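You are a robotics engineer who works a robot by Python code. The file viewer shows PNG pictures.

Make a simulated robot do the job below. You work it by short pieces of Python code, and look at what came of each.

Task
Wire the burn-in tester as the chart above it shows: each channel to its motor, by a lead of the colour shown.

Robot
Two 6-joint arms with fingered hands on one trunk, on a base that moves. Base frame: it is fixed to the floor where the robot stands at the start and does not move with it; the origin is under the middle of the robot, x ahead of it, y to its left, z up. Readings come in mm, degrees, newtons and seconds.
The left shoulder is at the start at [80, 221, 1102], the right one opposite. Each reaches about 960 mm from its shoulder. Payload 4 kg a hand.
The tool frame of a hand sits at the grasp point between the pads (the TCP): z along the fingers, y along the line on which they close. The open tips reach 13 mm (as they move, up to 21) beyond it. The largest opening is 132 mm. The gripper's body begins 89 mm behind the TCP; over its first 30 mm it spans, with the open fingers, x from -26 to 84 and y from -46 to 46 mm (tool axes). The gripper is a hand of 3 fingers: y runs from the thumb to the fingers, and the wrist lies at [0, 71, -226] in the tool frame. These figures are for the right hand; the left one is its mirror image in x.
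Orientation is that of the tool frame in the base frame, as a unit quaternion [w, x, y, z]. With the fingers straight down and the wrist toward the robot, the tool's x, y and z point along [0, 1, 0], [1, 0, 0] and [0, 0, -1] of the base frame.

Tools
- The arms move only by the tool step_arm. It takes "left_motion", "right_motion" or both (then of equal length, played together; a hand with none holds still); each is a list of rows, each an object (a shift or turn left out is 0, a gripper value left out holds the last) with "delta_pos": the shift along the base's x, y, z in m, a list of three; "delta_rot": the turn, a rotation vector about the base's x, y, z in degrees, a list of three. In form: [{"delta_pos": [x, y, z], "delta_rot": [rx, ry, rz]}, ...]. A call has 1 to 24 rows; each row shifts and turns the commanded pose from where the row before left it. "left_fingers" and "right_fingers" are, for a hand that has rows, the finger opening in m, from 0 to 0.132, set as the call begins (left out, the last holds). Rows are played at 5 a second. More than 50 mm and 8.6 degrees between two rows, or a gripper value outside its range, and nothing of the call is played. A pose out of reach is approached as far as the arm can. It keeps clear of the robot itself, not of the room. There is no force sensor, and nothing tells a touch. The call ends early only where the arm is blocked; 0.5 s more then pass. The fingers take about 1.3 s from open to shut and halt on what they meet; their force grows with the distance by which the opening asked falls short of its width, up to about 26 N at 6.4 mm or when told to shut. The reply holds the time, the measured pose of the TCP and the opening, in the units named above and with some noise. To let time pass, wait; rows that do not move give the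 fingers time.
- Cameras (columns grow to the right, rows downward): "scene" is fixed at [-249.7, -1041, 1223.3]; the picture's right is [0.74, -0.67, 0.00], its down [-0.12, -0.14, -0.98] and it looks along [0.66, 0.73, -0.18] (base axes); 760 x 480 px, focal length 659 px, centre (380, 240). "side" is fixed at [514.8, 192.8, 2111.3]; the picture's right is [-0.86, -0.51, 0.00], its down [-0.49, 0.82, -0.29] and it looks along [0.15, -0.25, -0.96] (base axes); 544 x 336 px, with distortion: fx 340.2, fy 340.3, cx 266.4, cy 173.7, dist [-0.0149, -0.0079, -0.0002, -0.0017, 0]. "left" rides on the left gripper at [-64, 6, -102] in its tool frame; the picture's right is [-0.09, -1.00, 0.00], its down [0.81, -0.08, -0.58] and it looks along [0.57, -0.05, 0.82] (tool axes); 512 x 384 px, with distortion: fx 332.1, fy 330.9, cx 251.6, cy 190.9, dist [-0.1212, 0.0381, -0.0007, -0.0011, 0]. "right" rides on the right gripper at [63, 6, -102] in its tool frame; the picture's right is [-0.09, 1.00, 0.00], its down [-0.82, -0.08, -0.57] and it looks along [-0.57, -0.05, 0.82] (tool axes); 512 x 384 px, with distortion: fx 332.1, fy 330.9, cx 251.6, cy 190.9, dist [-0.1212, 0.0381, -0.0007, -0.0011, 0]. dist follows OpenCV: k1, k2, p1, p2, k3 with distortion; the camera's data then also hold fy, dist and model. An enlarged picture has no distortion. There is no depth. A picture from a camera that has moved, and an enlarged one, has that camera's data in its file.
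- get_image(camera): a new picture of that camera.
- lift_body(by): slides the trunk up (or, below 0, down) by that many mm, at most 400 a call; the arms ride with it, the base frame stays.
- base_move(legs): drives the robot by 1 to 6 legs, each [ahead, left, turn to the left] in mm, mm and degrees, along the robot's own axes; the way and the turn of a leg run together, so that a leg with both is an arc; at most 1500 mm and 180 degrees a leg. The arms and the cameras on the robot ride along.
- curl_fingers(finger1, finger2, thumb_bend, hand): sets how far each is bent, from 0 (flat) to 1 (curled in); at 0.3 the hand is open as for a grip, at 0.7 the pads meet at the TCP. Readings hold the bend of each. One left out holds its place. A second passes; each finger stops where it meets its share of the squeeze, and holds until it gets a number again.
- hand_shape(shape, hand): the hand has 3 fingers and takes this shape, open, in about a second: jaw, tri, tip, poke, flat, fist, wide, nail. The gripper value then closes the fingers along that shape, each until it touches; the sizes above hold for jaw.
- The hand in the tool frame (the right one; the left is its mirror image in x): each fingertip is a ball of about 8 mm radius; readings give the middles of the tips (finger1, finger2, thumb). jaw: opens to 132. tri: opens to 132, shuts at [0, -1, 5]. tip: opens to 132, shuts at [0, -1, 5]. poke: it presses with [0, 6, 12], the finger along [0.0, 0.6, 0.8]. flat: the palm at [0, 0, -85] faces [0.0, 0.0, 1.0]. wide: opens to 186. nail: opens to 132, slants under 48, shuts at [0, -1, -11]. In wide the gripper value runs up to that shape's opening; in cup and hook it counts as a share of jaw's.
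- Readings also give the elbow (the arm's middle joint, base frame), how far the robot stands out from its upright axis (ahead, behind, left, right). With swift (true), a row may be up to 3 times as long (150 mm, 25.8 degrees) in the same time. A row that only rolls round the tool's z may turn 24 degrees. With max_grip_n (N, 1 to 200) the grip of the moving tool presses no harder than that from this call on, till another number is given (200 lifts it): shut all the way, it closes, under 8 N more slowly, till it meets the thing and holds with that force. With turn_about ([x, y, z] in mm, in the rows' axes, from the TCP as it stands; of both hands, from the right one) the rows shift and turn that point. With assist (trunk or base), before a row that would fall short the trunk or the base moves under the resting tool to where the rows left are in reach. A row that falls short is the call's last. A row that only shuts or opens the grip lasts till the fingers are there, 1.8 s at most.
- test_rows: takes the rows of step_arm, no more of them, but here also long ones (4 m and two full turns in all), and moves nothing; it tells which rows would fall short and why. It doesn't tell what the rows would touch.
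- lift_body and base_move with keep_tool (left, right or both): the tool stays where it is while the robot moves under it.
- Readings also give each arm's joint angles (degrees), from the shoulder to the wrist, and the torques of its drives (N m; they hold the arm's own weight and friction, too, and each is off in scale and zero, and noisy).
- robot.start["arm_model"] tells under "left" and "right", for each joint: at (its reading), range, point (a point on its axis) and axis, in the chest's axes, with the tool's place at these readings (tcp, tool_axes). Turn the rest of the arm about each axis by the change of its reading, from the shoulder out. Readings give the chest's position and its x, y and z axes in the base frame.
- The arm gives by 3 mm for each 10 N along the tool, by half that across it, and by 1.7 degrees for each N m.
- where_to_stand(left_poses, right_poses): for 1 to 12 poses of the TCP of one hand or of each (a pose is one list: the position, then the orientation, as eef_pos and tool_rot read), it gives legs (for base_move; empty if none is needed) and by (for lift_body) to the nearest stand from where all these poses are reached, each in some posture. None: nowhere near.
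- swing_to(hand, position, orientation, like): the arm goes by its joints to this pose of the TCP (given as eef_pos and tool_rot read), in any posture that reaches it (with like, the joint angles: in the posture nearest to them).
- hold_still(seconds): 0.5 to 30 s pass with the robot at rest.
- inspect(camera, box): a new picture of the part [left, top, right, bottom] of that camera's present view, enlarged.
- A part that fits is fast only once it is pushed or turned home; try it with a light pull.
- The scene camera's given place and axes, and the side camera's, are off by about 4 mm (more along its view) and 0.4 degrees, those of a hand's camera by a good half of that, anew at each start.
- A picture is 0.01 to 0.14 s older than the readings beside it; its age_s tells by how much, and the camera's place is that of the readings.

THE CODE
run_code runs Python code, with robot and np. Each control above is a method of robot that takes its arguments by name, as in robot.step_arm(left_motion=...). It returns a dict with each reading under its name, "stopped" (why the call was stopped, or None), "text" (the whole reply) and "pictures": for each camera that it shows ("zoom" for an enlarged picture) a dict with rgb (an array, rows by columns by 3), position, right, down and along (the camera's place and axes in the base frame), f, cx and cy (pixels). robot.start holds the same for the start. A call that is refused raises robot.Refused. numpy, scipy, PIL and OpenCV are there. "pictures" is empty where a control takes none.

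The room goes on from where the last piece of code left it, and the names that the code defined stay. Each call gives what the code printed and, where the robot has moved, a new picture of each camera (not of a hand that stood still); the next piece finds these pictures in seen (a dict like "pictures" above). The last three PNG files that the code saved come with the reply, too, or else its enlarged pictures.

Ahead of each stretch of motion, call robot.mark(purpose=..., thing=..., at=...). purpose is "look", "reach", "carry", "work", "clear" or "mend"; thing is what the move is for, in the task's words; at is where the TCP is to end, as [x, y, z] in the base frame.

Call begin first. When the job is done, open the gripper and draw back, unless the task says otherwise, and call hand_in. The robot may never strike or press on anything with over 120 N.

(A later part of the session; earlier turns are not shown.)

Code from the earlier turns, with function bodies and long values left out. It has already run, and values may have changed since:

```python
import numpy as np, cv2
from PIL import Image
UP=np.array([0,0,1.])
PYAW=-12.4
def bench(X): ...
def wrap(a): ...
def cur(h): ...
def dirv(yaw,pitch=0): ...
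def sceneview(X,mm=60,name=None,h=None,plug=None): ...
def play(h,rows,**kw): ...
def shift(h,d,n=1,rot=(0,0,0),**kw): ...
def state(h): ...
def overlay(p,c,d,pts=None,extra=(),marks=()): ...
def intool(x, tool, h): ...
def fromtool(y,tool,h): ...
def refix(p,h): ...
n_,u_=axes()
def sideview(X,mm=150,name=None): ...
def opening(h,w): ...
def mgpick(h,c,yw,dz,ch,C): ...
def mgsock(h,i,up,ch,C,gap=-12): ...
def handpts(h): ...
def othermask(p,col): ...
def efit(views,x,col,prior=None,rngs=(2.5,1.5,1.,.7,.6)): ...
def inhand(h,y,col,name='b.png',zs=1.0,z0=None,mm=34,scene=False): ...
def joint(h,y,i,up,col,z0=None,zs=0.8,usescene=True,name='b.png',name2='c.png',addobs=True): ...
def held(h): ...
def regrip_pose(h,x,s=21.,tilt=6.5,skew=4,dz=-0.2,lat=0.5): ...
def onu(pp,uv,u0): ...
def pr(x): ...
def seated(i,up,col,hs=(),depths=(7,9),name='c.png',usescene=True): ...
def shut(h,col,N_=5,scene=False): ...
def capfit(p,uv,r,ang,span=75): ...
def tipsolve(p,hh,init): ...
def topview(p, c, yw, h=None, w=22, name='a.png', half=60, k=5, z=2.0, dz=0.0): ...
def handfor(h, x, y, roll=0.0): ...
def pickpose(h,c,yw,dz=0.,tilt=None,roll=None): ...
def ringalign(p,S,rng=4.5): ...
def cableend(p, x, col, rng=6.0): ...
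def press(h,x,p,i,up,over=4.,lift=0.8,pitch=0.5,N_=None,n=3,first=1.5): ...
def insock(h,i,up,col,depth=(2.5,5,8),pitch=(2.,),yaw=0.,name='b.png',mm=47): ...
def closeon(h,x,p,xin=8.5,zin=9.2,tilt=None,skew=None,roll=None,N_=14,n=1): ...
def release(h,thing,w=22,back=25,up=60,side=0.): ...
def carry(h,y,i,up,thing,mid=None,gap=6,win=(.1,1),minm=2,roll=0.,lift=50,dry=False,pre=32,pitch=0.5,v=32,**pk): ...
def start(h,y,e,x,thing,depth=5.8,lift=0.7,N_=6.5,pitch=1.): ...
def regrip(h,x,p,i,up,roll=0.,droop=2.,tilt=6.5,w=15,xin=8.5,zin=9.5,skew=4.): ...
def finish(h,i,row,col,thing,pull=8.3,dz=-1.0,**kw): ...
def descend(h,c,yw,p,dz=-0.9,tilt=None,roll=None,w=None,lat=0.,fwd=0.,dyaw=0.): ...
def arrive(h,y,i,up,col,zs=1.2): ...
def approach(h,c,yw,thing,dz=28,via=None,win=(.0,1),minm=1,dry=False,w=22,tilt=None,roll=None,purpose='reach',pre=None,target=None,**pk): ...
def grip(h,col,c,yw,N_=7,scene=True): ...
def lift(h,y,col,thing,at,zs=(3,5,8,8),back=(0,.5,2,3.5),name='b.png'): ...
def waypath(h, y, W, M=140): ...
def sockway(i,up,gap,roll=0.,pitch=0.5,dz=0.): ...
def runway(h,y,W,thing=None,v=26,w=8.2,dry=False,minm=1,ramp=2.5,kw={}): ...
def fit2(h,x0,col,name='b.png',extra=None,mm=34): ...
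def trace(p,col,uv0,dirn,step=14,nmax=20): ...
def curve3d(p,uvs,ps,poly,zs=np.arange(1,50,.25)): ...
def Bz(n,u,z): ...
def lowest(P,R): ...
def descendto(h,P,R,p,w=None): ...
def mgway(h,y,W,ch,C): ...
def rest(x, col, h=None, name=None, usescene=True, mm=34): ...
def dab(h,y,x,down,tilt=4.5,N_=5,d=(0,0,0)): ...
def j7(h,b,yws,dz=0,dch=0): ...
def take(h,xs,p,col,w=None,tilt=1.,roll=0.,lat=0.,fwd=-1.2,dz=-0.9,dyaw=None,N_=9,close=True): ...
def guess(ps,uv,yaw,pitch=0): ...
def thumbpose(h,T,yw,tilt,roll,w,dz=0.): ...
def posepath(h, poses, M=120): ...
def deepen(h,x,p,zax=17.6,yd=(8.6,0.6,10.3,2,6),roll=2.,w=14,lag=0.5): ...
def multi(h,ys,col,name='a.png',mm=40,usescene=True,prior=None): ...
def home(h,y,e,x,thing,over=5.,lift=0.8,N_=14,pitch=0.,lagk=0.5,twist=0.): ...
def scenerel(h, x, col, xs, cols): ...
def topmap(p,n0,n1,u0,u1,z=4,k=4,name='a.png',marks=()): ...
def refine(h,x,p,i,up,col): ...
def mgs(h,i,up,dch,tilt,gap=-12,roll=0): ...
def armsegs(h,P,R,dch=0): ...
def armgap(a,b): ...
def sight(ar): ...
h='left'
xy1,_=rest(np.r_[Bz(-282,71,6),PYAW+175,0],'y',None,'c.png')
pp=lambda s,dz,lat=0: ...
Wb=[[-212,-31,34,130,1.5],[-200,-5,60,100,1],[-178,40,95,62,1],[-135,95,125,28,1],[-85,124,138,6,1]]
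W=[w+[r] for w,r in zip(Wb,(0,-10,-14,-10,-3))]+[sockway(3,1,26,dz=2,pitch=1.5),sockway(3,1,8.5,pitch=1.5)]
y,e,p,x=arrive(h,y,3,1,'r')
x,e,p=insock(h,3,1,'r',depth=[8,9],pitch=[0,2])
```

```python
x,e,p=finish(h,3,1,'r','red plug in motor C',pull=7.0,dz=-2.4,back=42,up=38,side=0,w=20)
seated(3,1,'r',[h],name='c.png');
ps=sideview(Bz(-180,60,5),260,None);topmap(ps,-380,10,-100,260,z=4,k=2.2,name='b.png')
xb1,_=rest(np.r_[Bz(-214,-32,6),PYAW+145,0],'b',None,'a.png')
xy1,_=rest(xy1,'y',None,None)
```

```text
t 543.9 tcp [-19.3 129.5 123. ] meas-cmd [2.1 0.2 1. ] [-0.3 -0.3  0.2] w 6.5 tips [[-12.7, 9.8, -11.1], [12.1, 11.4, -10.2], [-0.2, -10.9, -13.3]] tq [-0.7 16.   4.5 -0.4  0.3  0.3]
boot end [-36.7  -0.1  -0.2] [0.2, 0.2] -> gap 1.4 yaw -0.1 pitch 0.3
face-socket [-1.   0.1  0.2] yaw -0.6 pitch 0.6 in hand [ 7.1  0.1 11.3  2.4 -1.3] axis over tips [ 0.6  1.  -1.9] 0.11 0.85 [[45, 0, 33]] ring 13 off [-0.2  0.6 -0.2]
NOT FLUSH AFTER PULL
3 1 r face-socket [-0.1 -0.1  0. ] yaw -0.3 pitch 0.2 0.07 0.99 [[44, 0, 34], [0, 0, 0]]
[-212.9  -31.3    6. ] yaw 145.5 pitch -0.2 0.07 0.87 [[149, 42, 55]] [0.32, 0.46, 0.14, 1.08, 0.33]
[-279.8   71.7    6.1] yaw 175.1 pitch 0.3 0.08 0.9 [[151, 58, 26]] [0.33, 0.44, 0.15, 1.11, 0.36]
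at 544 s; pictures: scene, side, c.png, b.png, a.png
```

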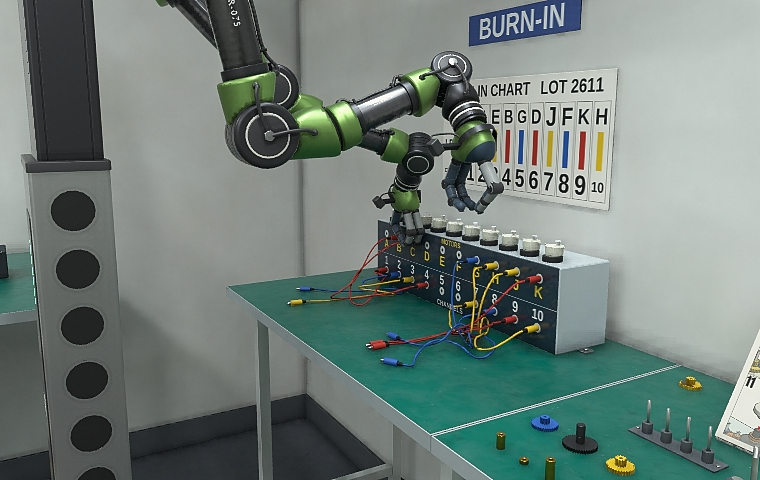

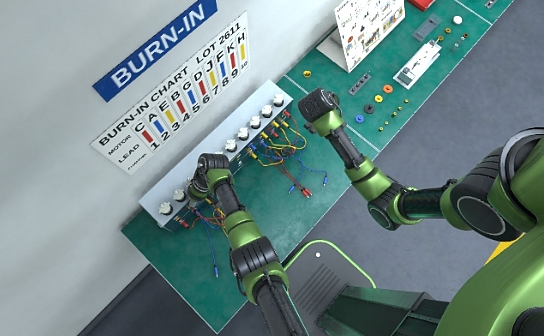

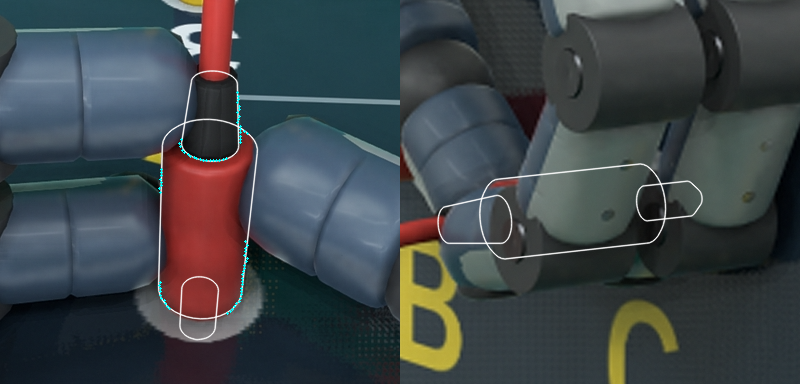

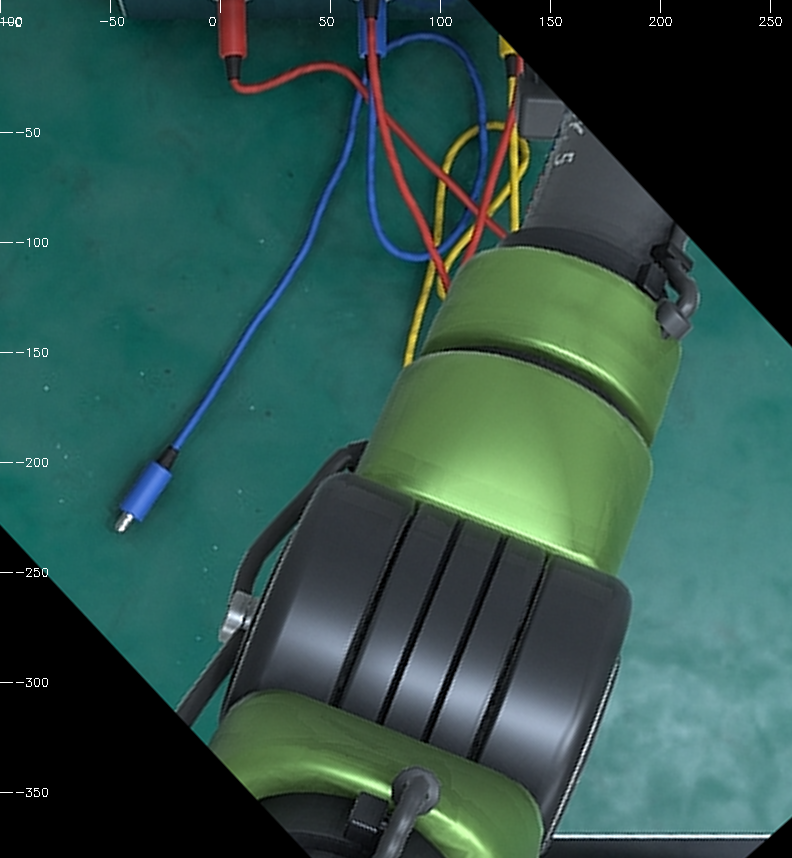

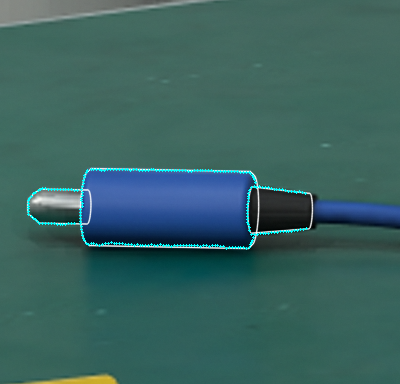

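```python
robot.mark(purpose='work',thing='red plug in motor C',at=cur(h)[0].round().tolist())
play(h,[{'delta_pos':[0,0,0]},{'delta_pos':list((-2.0*n_)/1000)}],**opening(h,16));state(h)
x,e,p=insock(h,3,1,'r',depth=[8,9],pitch=[0,2])
seated(3,1,'r',[h],name='c.png');
```

```text
t 545.2 tcp [-20.6 128.1 120. ] meas-cmd [ 2.8 -1.1 -2. ] [-0.4 -0.3  0.2] w 17.0 tips [[-12.7, 16.1, -11.1], [12.0, 15.7, -10.6], [-0.1, -16.9, -12.0]] tq [-0.9 14.8  4.8 -0.2 -0.1 -0. ]
boot end [-36.3   0.1  -0.4] [0.2, 0.2] -> gap 1.0 yaw 0.1 pitch 0.6
face-socket [-0.5 -0.2  0.1] yaw 0.2 pitch 0.5 in hand [ 9.8  0.4 11.8  3.2 -1.4] axis over tips [1.3 1.2 0.1] 0.1 0.95 [[103, 0, 54]] ring 14 off [-0.  -0.8  0. ]
3 1 r face-socket [-0.3 -0.1  0.2] yaw 0.2 pitch 0.2 0.07 1.0 [[96, 0, 53], [2, 0, 0]]
at 545 s; pictures: scene, left, side, b.png, c.png
```

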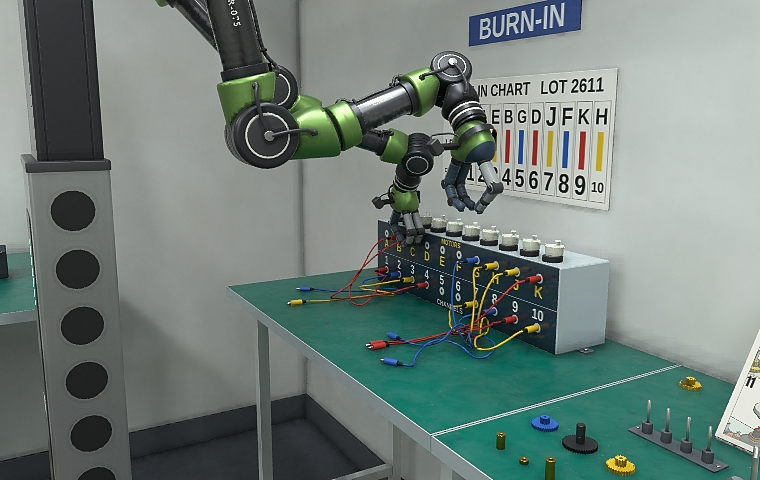

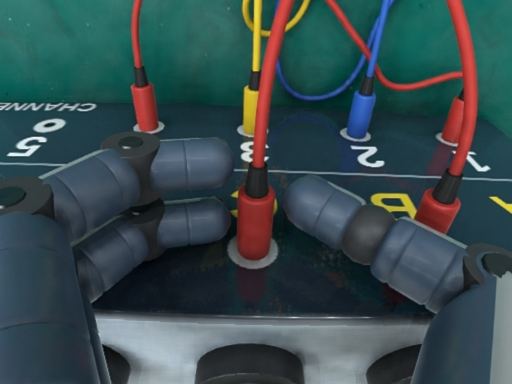

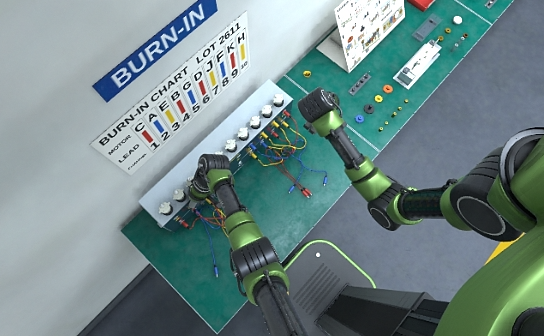

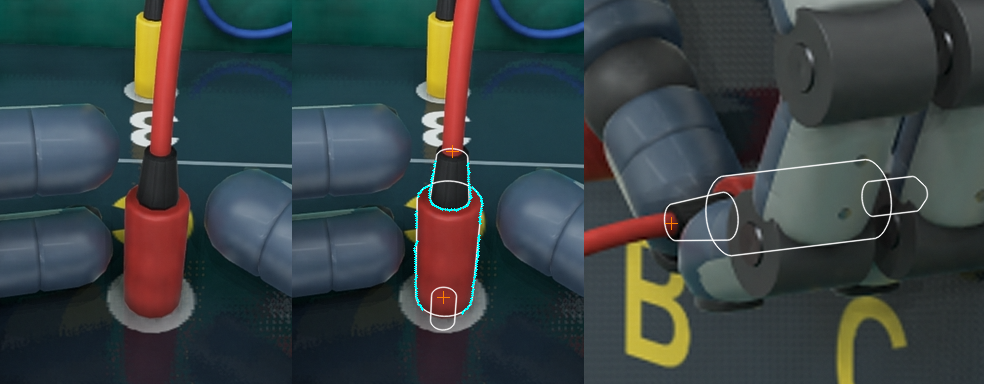

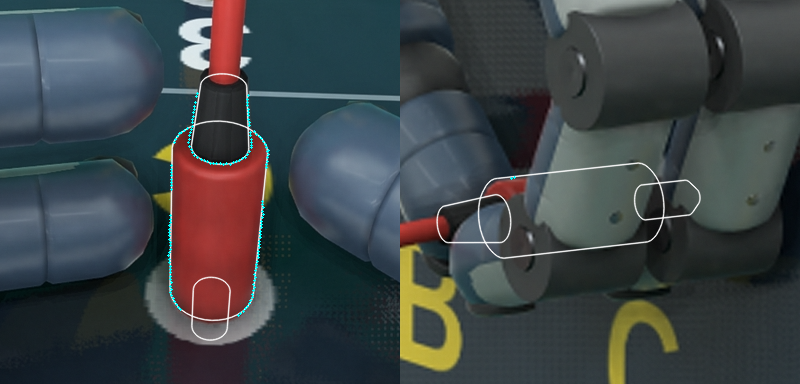

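```python
closeon(h,x,p,xin=9.5,zin=10.2)
shift(h,6.5*n_+0.8*UP,2);state(h)
x,e,p=insock(h,3,1,'r',depth=[8,9],pitch=[0,2])
```

```text
shift [0.2 0.  1.6] [-0. -0. -0.]
t 545.9 tcp [-20.5 128.9 123. ] meas-cmd [ 2.6 -0.3 -0.6] [-0.4 -0.3  0.2] w 6.5 tips [[-11.2, 10.7, -10.2], [11.8, 13.1, -10.0], [0.2, -13.9, -10.9]] tq [-0.5 14.8  4.  -0.4 -0.2  0.1]
t 546.8 tcp [-19.9 129.6 122.4] meas-cmd [-3.3  0.4 -2. ] [ 0.  -0.   0.4] w 5.9 tips [[-10.9, 9.3, -10.5], [12.1, 11.5, -11.2], [0.7, -11.2, -13.3]] tq [ 0.6 20.9  7.1 -0.9  1.9  1. ]
boot end [-37.2  -0.3   0.7] [0.8, 0.8] -> gap 1.9 yaw -0.5 pitch -1.1
face-socket [-2.7 -0.1  0.2] yaw 0.2 pitch -0.5 in hand [ 6.   0.  11.9  3.2 -2.1] axis over tips [ 2.   0.4 -1.2] 0.1 0.77 [[36, 0, 20]] ring 13 off [-0.6  1.2 -0.7]
at 547 s; pictures: scene, left, side, b.png
```

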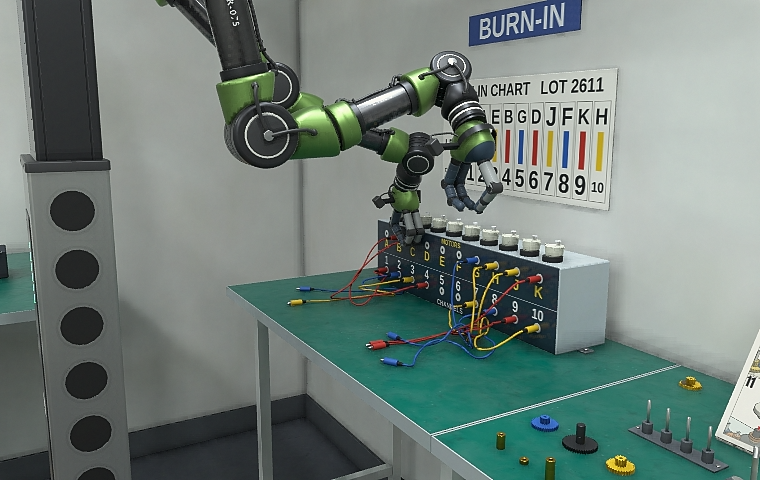

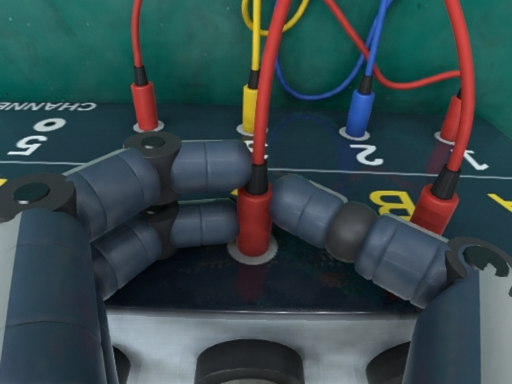

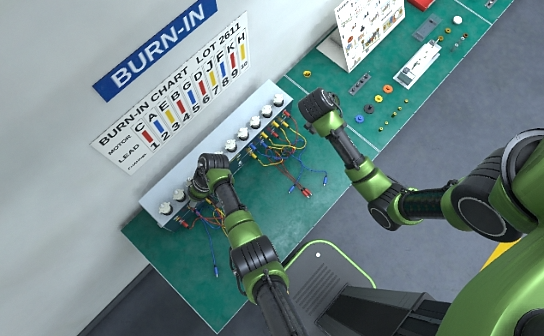

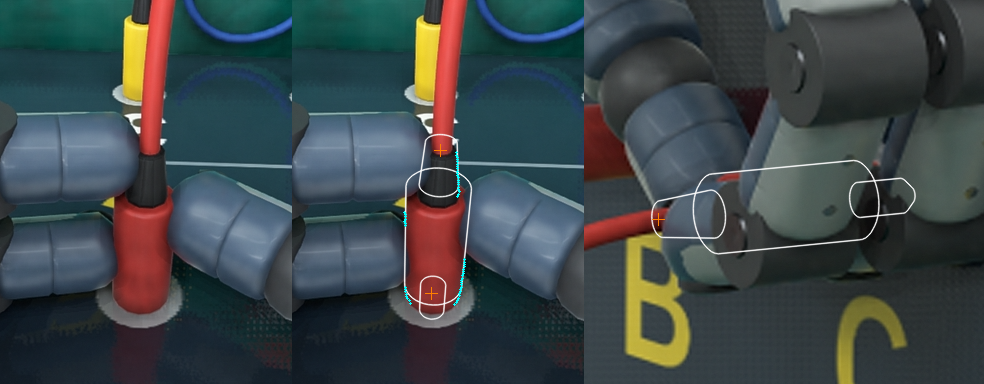

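```python
shift(h,-6.2*n_-1.2*UP,2);state(h)
release(h,'red plug in motor C',back=42,up=38,side=0,w=20)
seated(3,1,'r',[h],name='c.png');seated(2,1,'r',[],name=None);
```

```text
t 547.6 tcp [-20.4 129.7 122.1] meas-cmd [ 2.4  0.5 -1.1] [-0.1 -0.2  0.2] w 6.0 tips [[-10.9, 9.3, -10.5], [12.1, 11.5, -11.2], [0.7, -11.2, -13.3]] tq [-2.1 15.8  5.4 -0.3  0.3  0.1]
t 549.2 tcp [-62.3 128.7 159. ] meas-cmd [ 1.5 -0.5 -2.2] [-0.3 -0.3  0.2] w 20.4 tips [[-12.1, 17.7, -11.1], [12.4, 17.7, -11.2], [-0.1, -19.9, -12.2]] tq [-1.5 13.1  4.5 -0.2 -0.1 -0. ]
3 1 r face-socket [ 0.4 -0.2  0.2] yaw 0.6 pitch -0.2 0.07 1.0 [[76, 0, 45], [125, 0, 47]]
2 1 r face-socket [ 0.3 -0.1  0.2] yaw 1.1 pitch 0.2 0.06 0.97 [[125, 0, 49]]
at 549 s; pictures: scene, left, side, c.png
```

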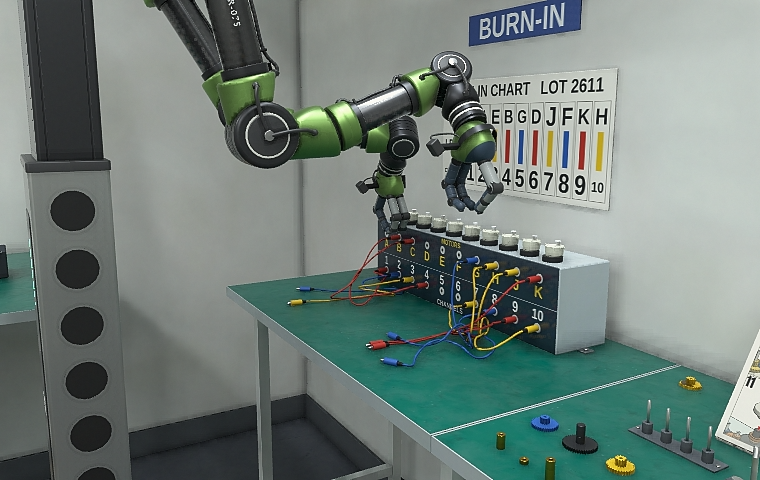

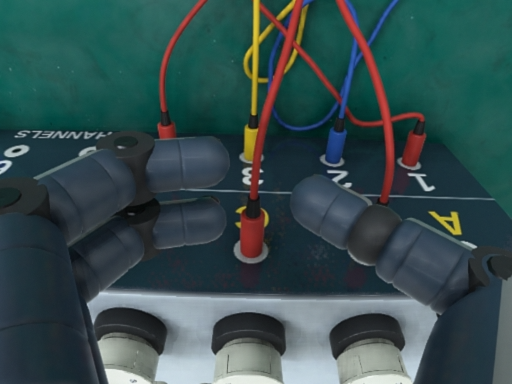

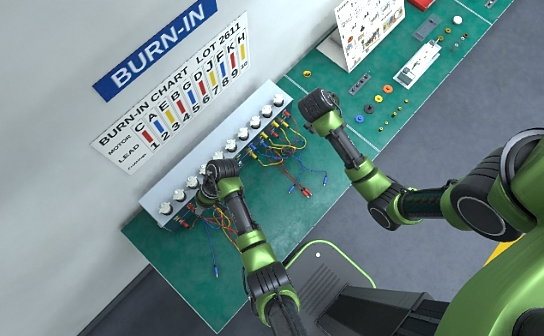

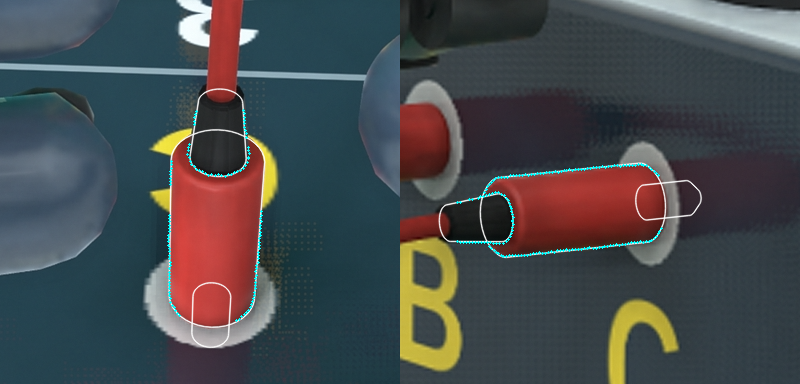

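```python
xb1,_=rest(xb1,'b',None,None)
approach(h,xb1[:3],xb1[3],'blue lead of channel 2',dz=28,via=[Bz(-140,70,190),Bz(-205,-22,130),Bz(-206,-27,70)],tilt=1,roll=1,w=20,win=(0.03,.92))
xs,p=rest(xb1,'b',h,'a.png')
topview(p['full'],xs[:3],xs[3],h,w=20,name='b.png');
```

```text
[-213.   -31.3    6. ] yaw 145.5 pitch -0.3 0.09 0.9 [[148, 40, 55]] [0.32, 0.47, 0.14, 1.16, 0.35]
margins [ 86.5  58.3  49.4 128.9  15.7 106.5] |J6|min 98.0 elbow z 1196.0 hand low 62 panel 45 q end [ 10.8   8.   61.9  26.2 -99.3  42.5]
t 554.2 tcp [-206.2  -28.5   28. ] meas-cmd [ 0.5 -1.   2.2] [-0.   0.1 -0.4] w 20.4 tips [[-12.1, 17.7, -11.1], [12.4, 17.7, -11.2], [-0.1, -19.9, -12.2]] tq [-1.2  8.2  4.2  0.3 -0.3 -0. ]
[-212.3  -33.3    6.1] yaw 146.2 pitch -0.3 0.06 0.99 [[142, 21, 55]] [0.09, 0.09, 0.18, 0.18, 0.56]
[-213.   -31.1    6. ] yaw 145.3 pitch -0.2 0.11 0.88 [[148, 39, 55]] [0.32, 0.47, 0.14, 1.16, 0.35]
at 554 s; pictures: scene, left, side, a.png, b.png
```

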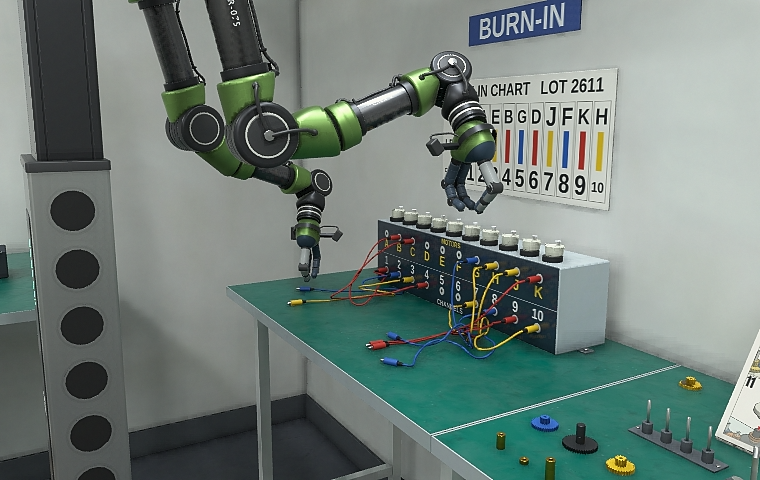

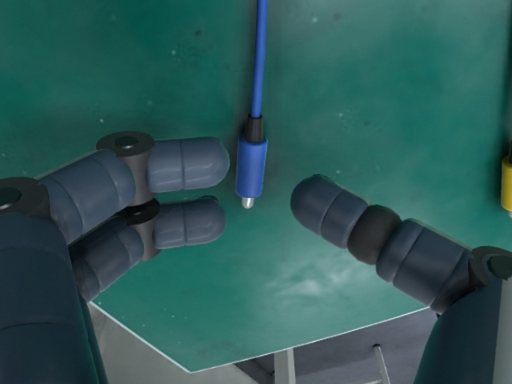

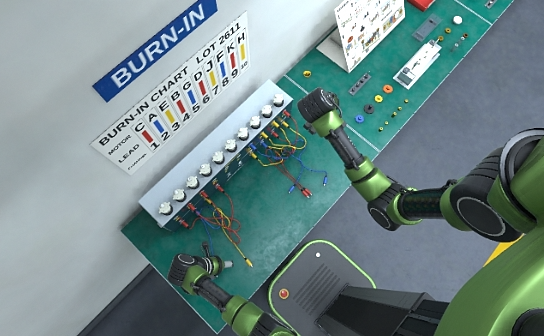

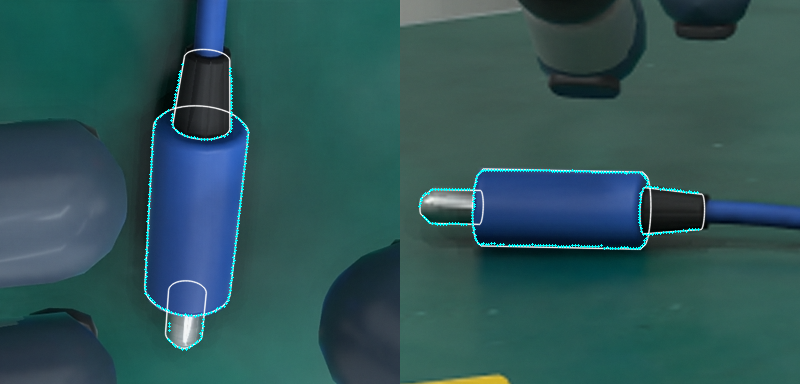

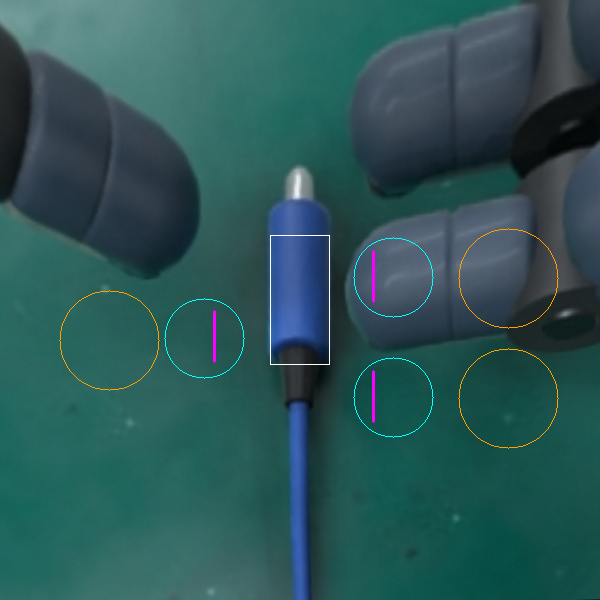

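```python
y,x,p=take(h,xs,p,'b',w=20,tilt=1,roll=1,dz=-1.1,fwd=-0.8,N_=7)
xy1h,_=rest(xy1,'y',h,'b.png',usescene=False)
```

```text
margins [ 96.5  74.2  49.2 138.   16.  129.9] |J6|min 93.0 elbow z 1207.0 hand low 33 panel 126 q end [ 10.5  11.6  51.2  25.3 -93.4  38.6]
t 555.6 tcp [-204.   -30.1   -2.9] meas-cmd [ 1.5 -1.2  0.4] [0.1 0.  0.3] w 20.6 tips [[-12.1, 17.7, -11.1], [12.4, 17.7, -11.2], [0.6, -18.8, -11.8]] tq [-0.7  8.2  3.4  0.3  0.  -0. ]
[-212.4  -32.1    6.1] yaw 146.4 pitch -0.6 0.06 0.99 [[136, 16, 55]] [0.12, 0.11, 0.17, 0.19, 0.52]
before [ 7.6  1.2  8.   1.9 -1.6]
t 556.9 tcp [-203.8  -30.    -3. ] meas-cmd [ 1.7 -1.1  0.3] [0.1 0.  0.3] w 5.0 tips [[-11.9, 9.9, -10.3], [11.6, 10.2, -11.3], [0.3, -11.8, -11.3]] tq [-0.9  7.5  3.7  0.2 -0.1  0.1]
in hand [ 7.7  1.3  8.2  5.2 -1.4] {'med': 0.06, 'inl': 0.97, 'n': [[65, 17, 37]], 'sd': [0.41, 0.34, 0.6, 0.24, 0.67]} world [-212.3  -31.9    6.1] pitch -0.5
no fit
Traceback (most recent call last):
  File "code359", line 2, in <module>
    xy1h,_=rest(xy1,'y',h,'b.png',usescene=False)
           ~~~~^^^^^^^^^^^^^^^^^^^^^^^^^^^^^^^^^^
  File "code215", line 20, in rest
    if name: Image.fromarray(np.hstack([(lambda im:im[(im.shape[0]-384)//2:(im.shape[0]+384)//2,(im.shape[1]-400)//2:(im.shape[1]+400)//2])(overlay(p_,xx[:3],dirv(xx[3],xx[4]),E[0])) for xx,p_,E in out])).save(name)
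                             ~~~~~~~~~^^^^^^^^^^^^^^^^^^^^^^^^^^^^^^^^^^^^^^^^^^^^^^^^^^^^^^^^^^^^^^^^^^^^^^^^^^^^^^^^^^^^^^^^^^^^^^^^^^^^^^^^^^^^^^^^^^^^^^^^^^^^^^^^^^^^^^^^^^^^^^^^^^^^^^^^^^^^^^^^^^^^^
ValueError: need at least one array to concatenate
at 557 s; pictures: scene, left, side, c.png, a.png
```

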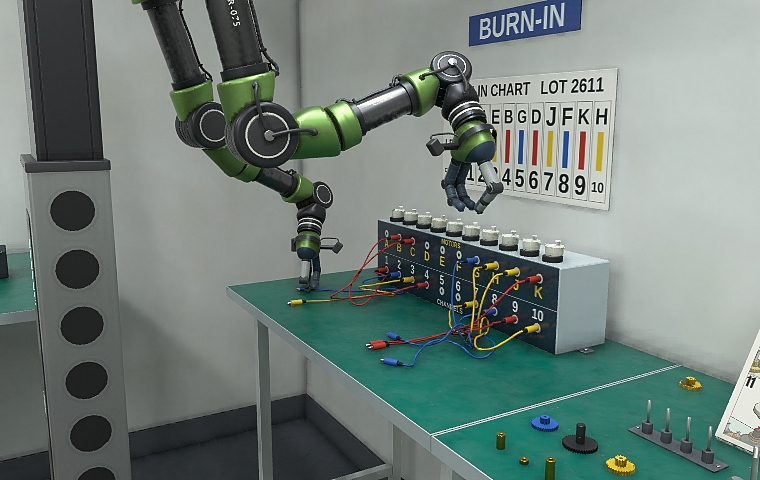

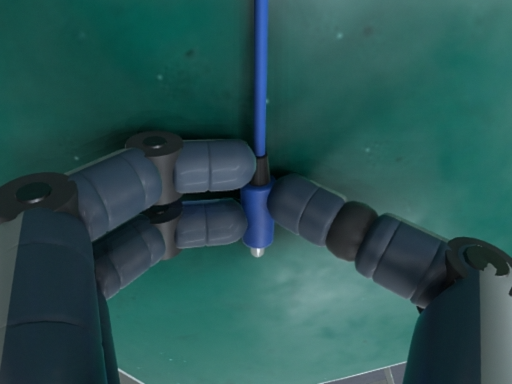

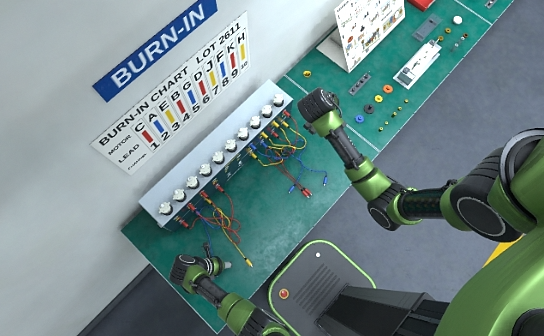

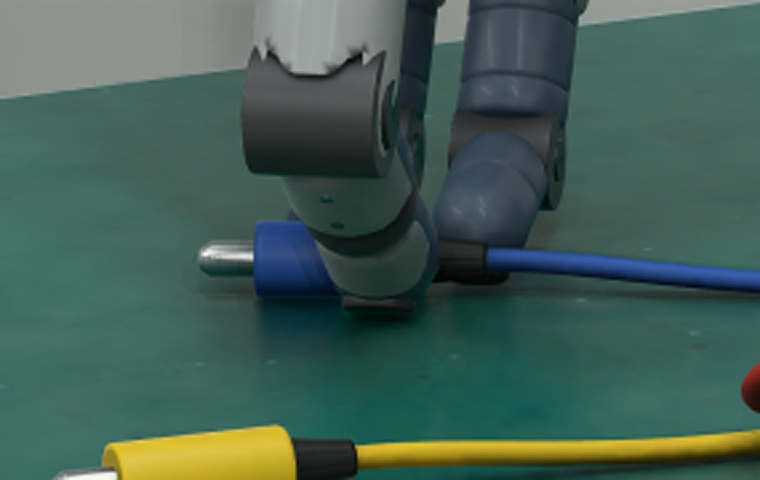

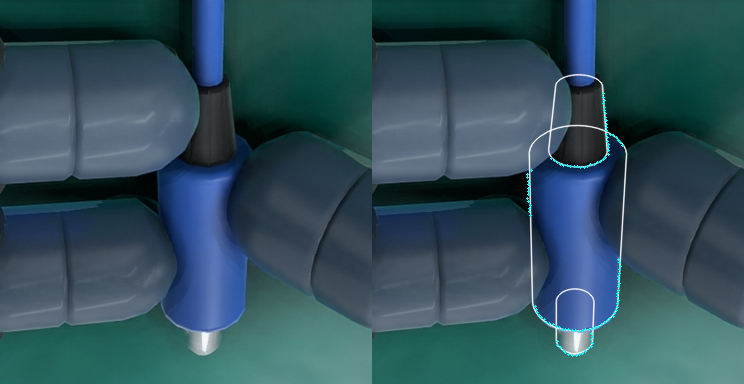

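```python
b=bench(x[:3])
W=[[b[0]-3,b[1]-2,12,147,0,1],[-252,-28,15,156,0,1],[-283,15,20,169,0,1.5],[-286,48,26,174,0,2],[-281.5,68,25,176,0,2]]
runway(h,y,W,'blue lead of channel 2 to motor A',v=13,w=6)
y,x,p=inhand(h,y,'b',name='a.png');print(wrap(x[3]-PYAW))
im=overlay(p,xy1[:3],dirv(xy1[3],xy1[4]));Image.fromarray(cv2.resize(np.hstack([p['rgb'][:,130:-130],im[:,130:-130]]),None,fx=2,fy=2,interpolation=cv2.INTER_CUBIC)).save('b.png')
print(intool(xy1,p['tool'],h));sceneview(x[:3]-5*UP,30,'c.png');
```

```text
margins [ 94.1  58.9  50.7 122.1  16.5 101.9] |J6|min 82.0 elbow z 1197.0 hand low 33 panel 126 q end [  0.2  -6.8  76.   41.9 -81.6  70.1]
t 560.3 tcp [-272.8   66.3   17.2] meas-cmd [ 1.1 -1.9  0.6] [0.2 0.1 0.1] w 4.8 tips [[-11.9, 9.9, -10.3], [11.6, 10.2, -11.3], [0.3, -11.8, -11.3]] tq [-1.6  4.7  4.1  0.6 -0.   0. ]
held True
in hand [ 8.2  1.3  7.4  5.  -0.7] {'med': 0.06, 'inl': 0.99, 'n': [[59, 19, 24]], 'sd': [0.62, 0.16, 0.69, 0.29, 0.67]} world [-280.9   66.5   25. ] pitch 0.6
175.78898528373213
[  5.9   5.6 -11.7   4.3  -1. ]
at 560 s; pictures: scene, left, side, a.png, b.png, c.png
```

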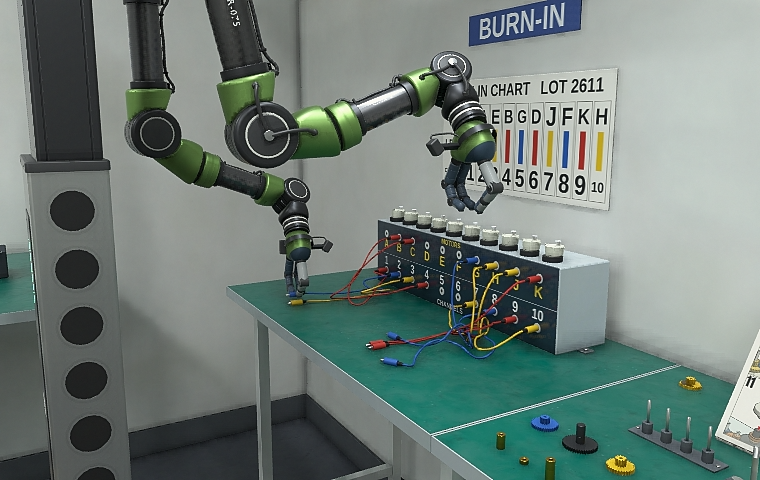

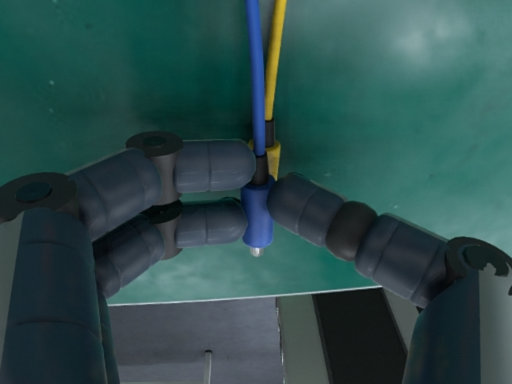

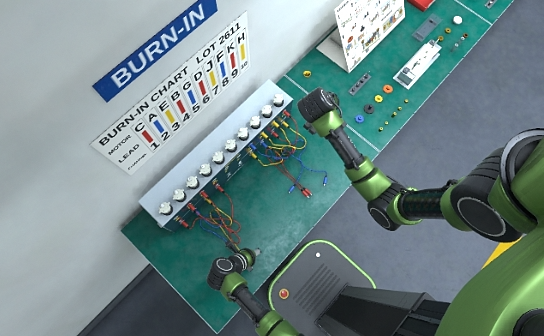

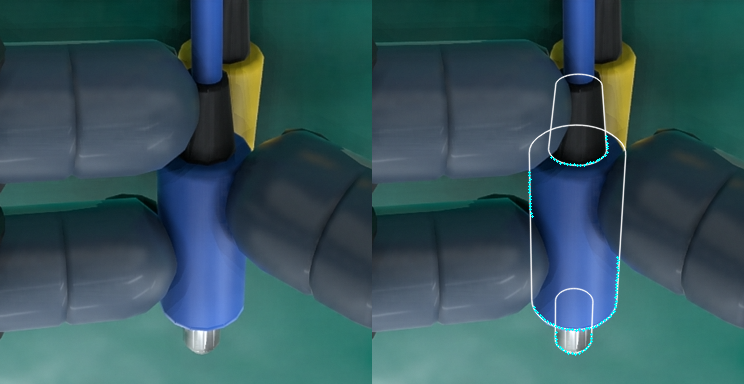

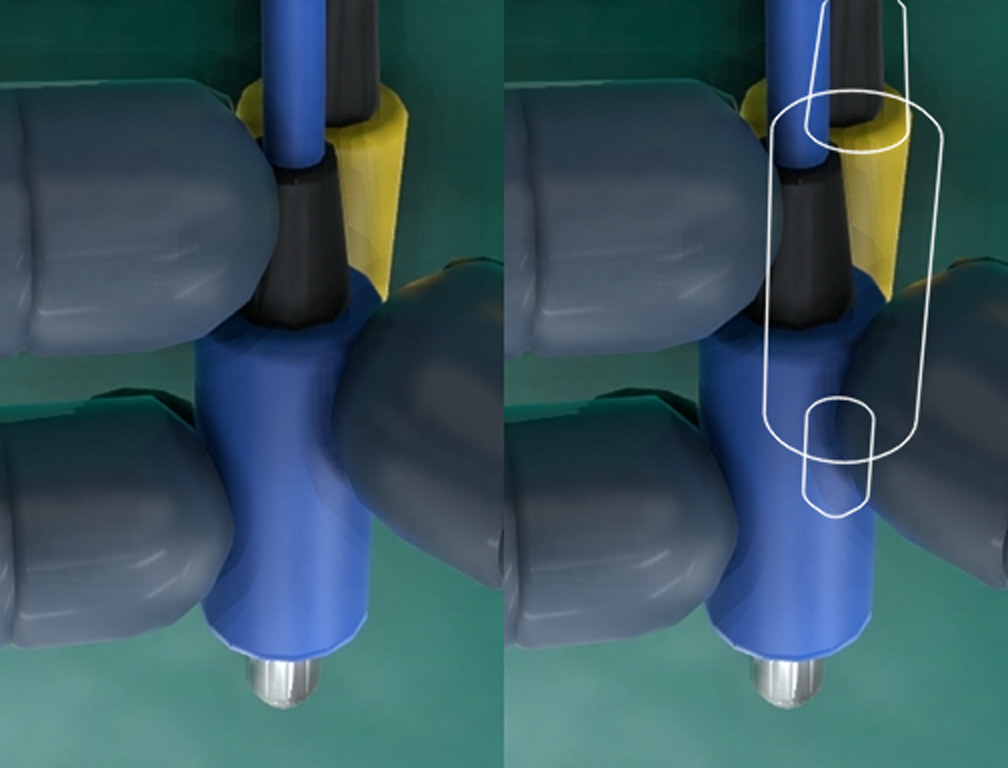

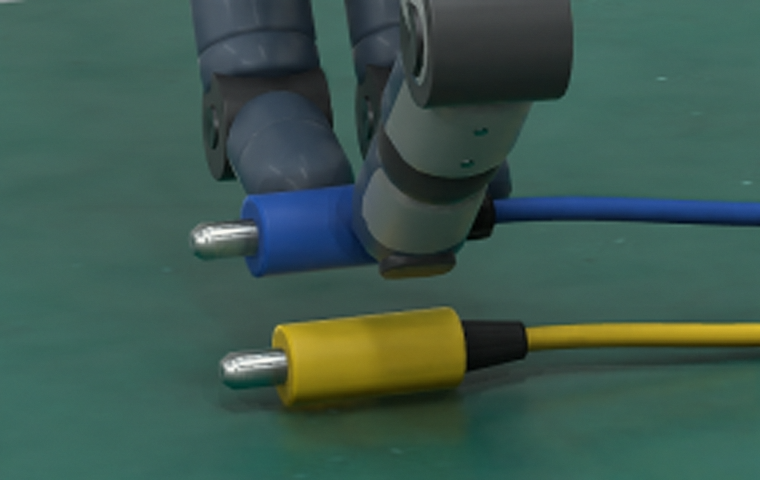

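```python
xy1h=fromtool(np.array([3.8,3.4,-11.7,4.3,-1]),p['tool'],h);xy1h,_=rest(xy1h,'y',h,None,usescene=False);yl=intool(xy1h,p['tool'],h);print(yl)
robot.mark(purpose='work',thing='blue plug for motor A (seat it deeper in the fingers)',at=(cur(h)[0]-10*UP).round().tolist())
d=dirv(x[3]);lf=np.cross(UP,d)
play(h,[{'delta_pos':list(v/1000)} for v in (1.6*lf-1.6*d-1.8*UP,0.8*lf-1.0*d-2.6*UP,-2.2*UP)]);state(h)
y,x,p=inhand(h,y,'b',name=None)
im=overlay(p,xy1h[:3],dirv(xy1h[3],xy1h[4]));Image.fromarray(cv2.resize(np.hstack([p['rgb'][:,130:-130],im[:,130:-130]]),None,fx=2,fy=2,interpolation=cv2.INTER_CUBIC)).save('b.png')
print(intool(xy1h,p['tool'],h));sceneview(x[:3]-5*UP,30,'c.png');
```

```text
[-277.6   69.3    6.2] yaw 172.5 pitch 0.9 0.05 1.0 [[42, 0, 27]] [0.15, 0.12, 0.57, 0.66, 2.62]
[  4.1   2.8 -11.4   1.7  -0.3]
t 561.3 tcp [-271.2   70.    10.7] meas-cmd [ 0.3 -0.8  0.7] [0.  0.1 0.1] w 4.8 tips [[-11.9, 9.9, -10.3], [11.6, 10.2, -11.3], [0.3, -11.8, -11.3]] tq [-1.3  4.9  4.3  0.5  0.  -0.1]
in hand [ 8.9  1.4  6.5  4.7 -0.2] {'med': 0.07, 'inl': 0.94, 'n': [[65, 19, 25]], 'sd': [0.51, 0.13, 0.58, 0.3, 0.65]} world [-281.8   70.1   17.2] pitch 1.2
[ 4.7 -0.5 -4.4  1.9 -0.4]
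at 561 s; pictures: scene, left, side, b.png, c.png
```

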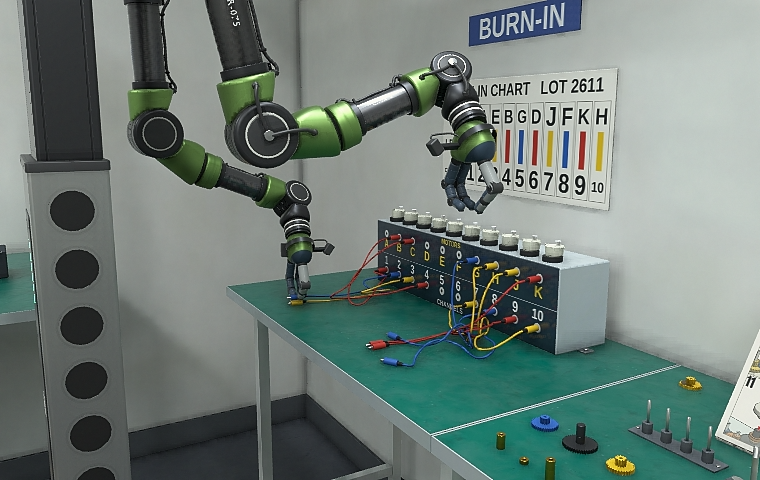

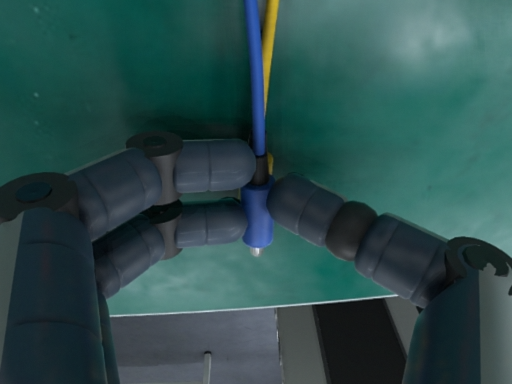

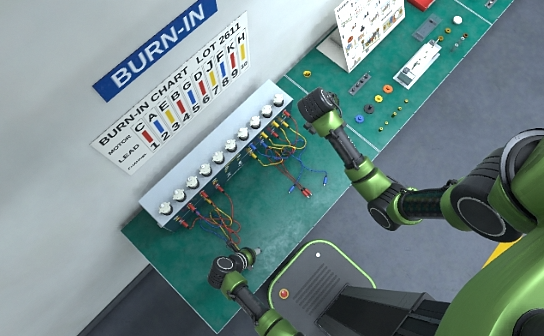

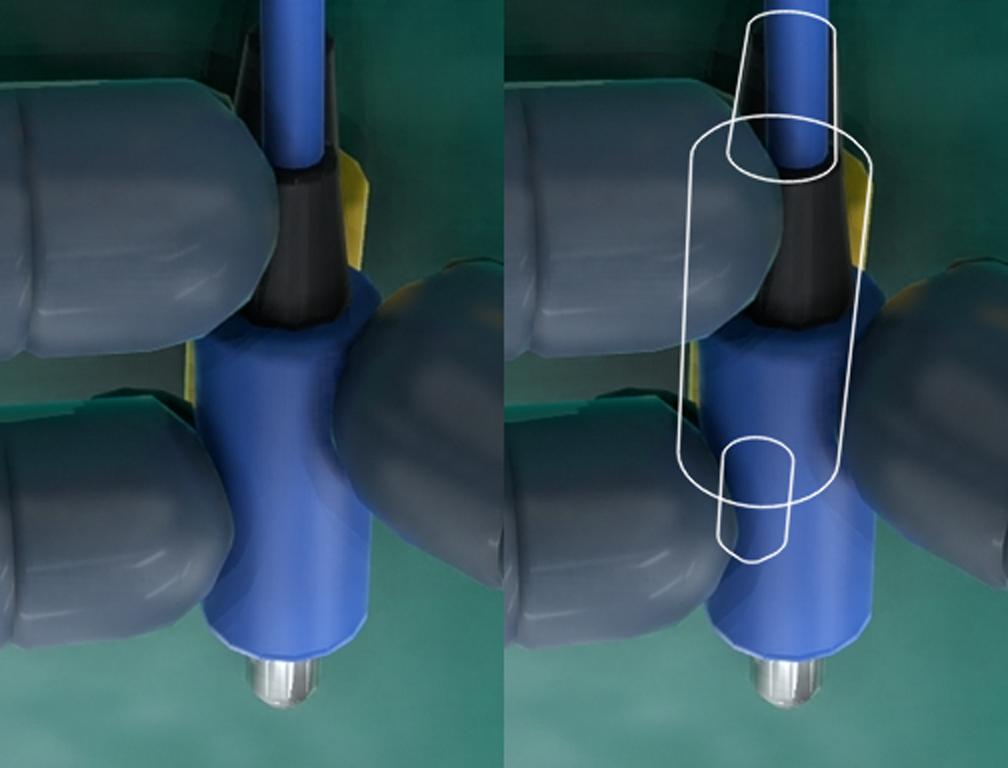

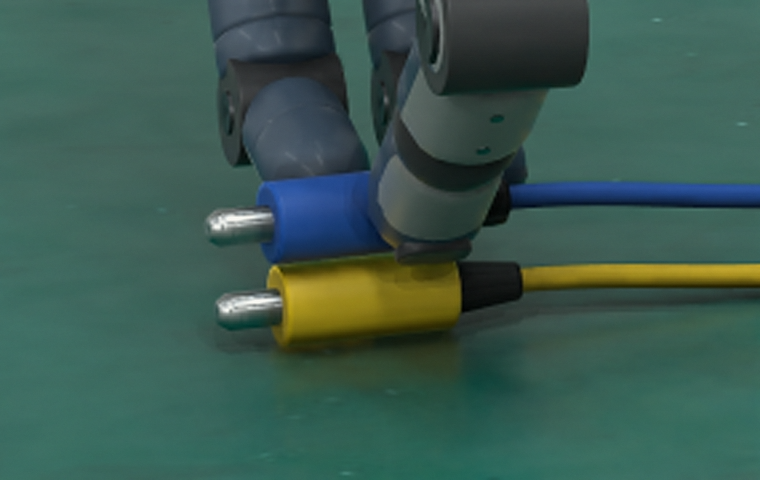

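```python
shift(h,-1.5*lf,1);state(h)
y,x,p=inhand(h,[8.1,1.3,7.5,4.8,-0.8],'b',name=None,zs=0.4);print(intool(xy1h,p['tool'],h))
x2=deepen(h,x,p,zax=18,yd=(9.3,0.8,10.2,3.5,2.5),w=12,lag=0.3)
y,x,p=multi(h,[intool(x2,cur(h),h),[9,1.5,10.5,10,-3]],'b',name='a.png',mm=34)
y_,x_,p=inhand(h,y,'b',name=None,zs=3)
```

```text
t 561.8 tcp [-271.1   69.2   10. ] meas-cmd [ 0.3 -0.1 -0. ] [0.1 0.1 0.2] w 4.8 tips [[-11.9, 9.9, -10.3], [11.6, 10.2, -11.3], [0.3, -11.8, -11.3]] tq [-0.2  4.5  4.   0.5 -0.2 -0. ]
in hand [ 8.2  1.3  7.4  4.8 -0.8] {'med': 0.07, 'inl': 0.94, 'n': [[60, 18, 26]], 'sd': [0.33, 0.09, 0.36, 0.29, 0.52]} world [-279.7   68.7   18.5] pitch 0.5
[ 5.8  1.  -4.8  1.7 -0.3]
shift [ 0.8  0.5 -2.9] [0.4 1.2 1.2] target tcp z 7.4
t 563.4 tcp [-268.5   68.7    6.6] meas-cmd [ 2.1 -1.1 -0.5] [-0.   0.2  0.3] w 12.5 tips [[-11.3, 13.4, -11.3], [12.6, 14.5, -11.1], [0.2, -16.1, -12.1]] tq [-1.3  4.5  4.   0.5  0.   0. ]
[-273.5   67.4   17.8] yaw 177.9 pitch 2.1 0.08 0.84 [[100, 19, 35], [14, 8, 0]] in hand [ 4.  -0.5 11.4  5.8 -0.6]
in hand [ 6.2 -0.4  8.9  5.9  1.6] {'med': 0.08, 'inl': 0.97, 'n': [[107, 21, 36]], 'sd': [0.53, 0.13, 0.58, 0.25, 0.68]} world [-275.8   67.3   15.4] pitch 4.3
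at 563 s; pictures: scene, left, side, a.png
```

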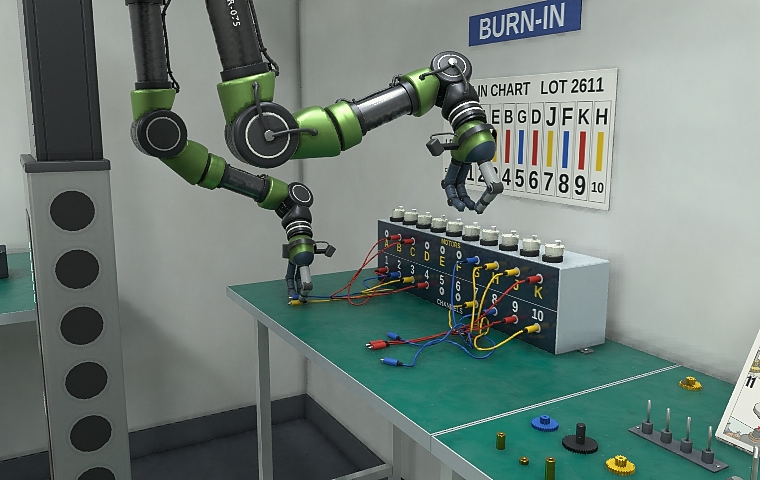

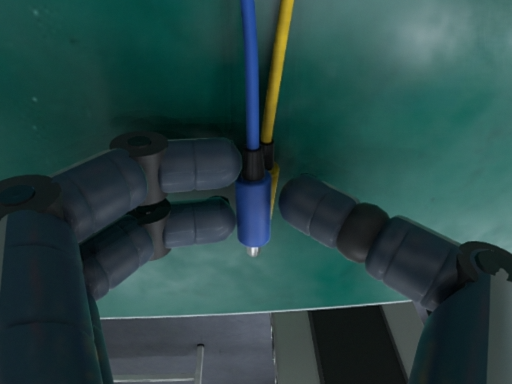

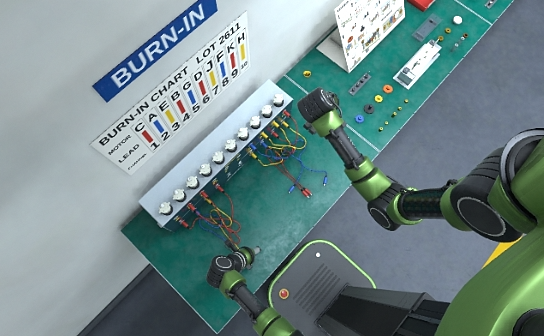

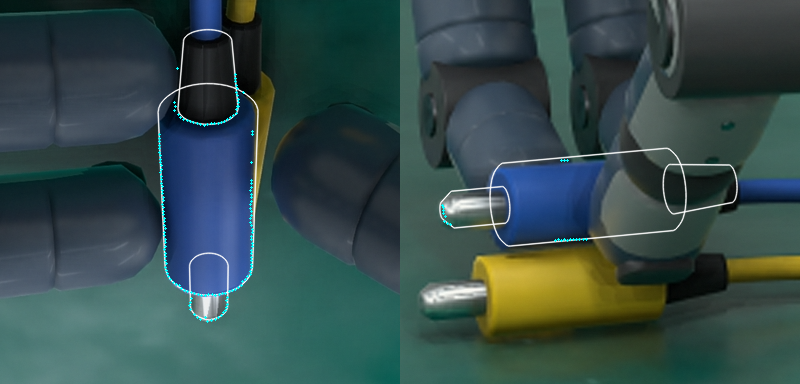

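```python
play(h,[{'delta_pos':list(v/1000)} for v in (-2.0*d+0.3*lf,-1.6*d+0.3*lf)]);state(h)
y,x,p=multi(h,[[7,0,10.5,6,0],[5,0,10.5,6,1]],'b',name='a.png',mm=34)
y_,x_,p=inhand(h,y,'b',name=None,zs=0.5,z0=10.6)
```

```text
t 564.1 tcp [-267.    68.9    6.6] meas-cmd [ 0.  -1.7 -0.5] [0.1 0.2 0.2] w 12.5 tips [[-11.3, 13.4, -11.3], [12.6, 14.5, -11.1], [0.2, -16.1, -12.1]] tq [-1.7  5.2  4.   0.5  0.   0.1]
[-270.1   70.2   18.3] yaw 178.7 pitch 2.7 0.1 0.78 [[110, 20, 38], [10, 5, 0]] in hand [ 3.8 -0.3 11.1  6.6  0. ]
in hand [4.2 0.2 9.8 8.4 1.1] {'med': 0.08, 'inl': 0.91, 'n': [[111, 21, 38]], 'sd': [0.34, 0.09, 0.37, 0.22, 0.57]} world [-270.4   70.6   17.2] pitch 3.9
at 565 s; pictures: scene, side, a.png
```

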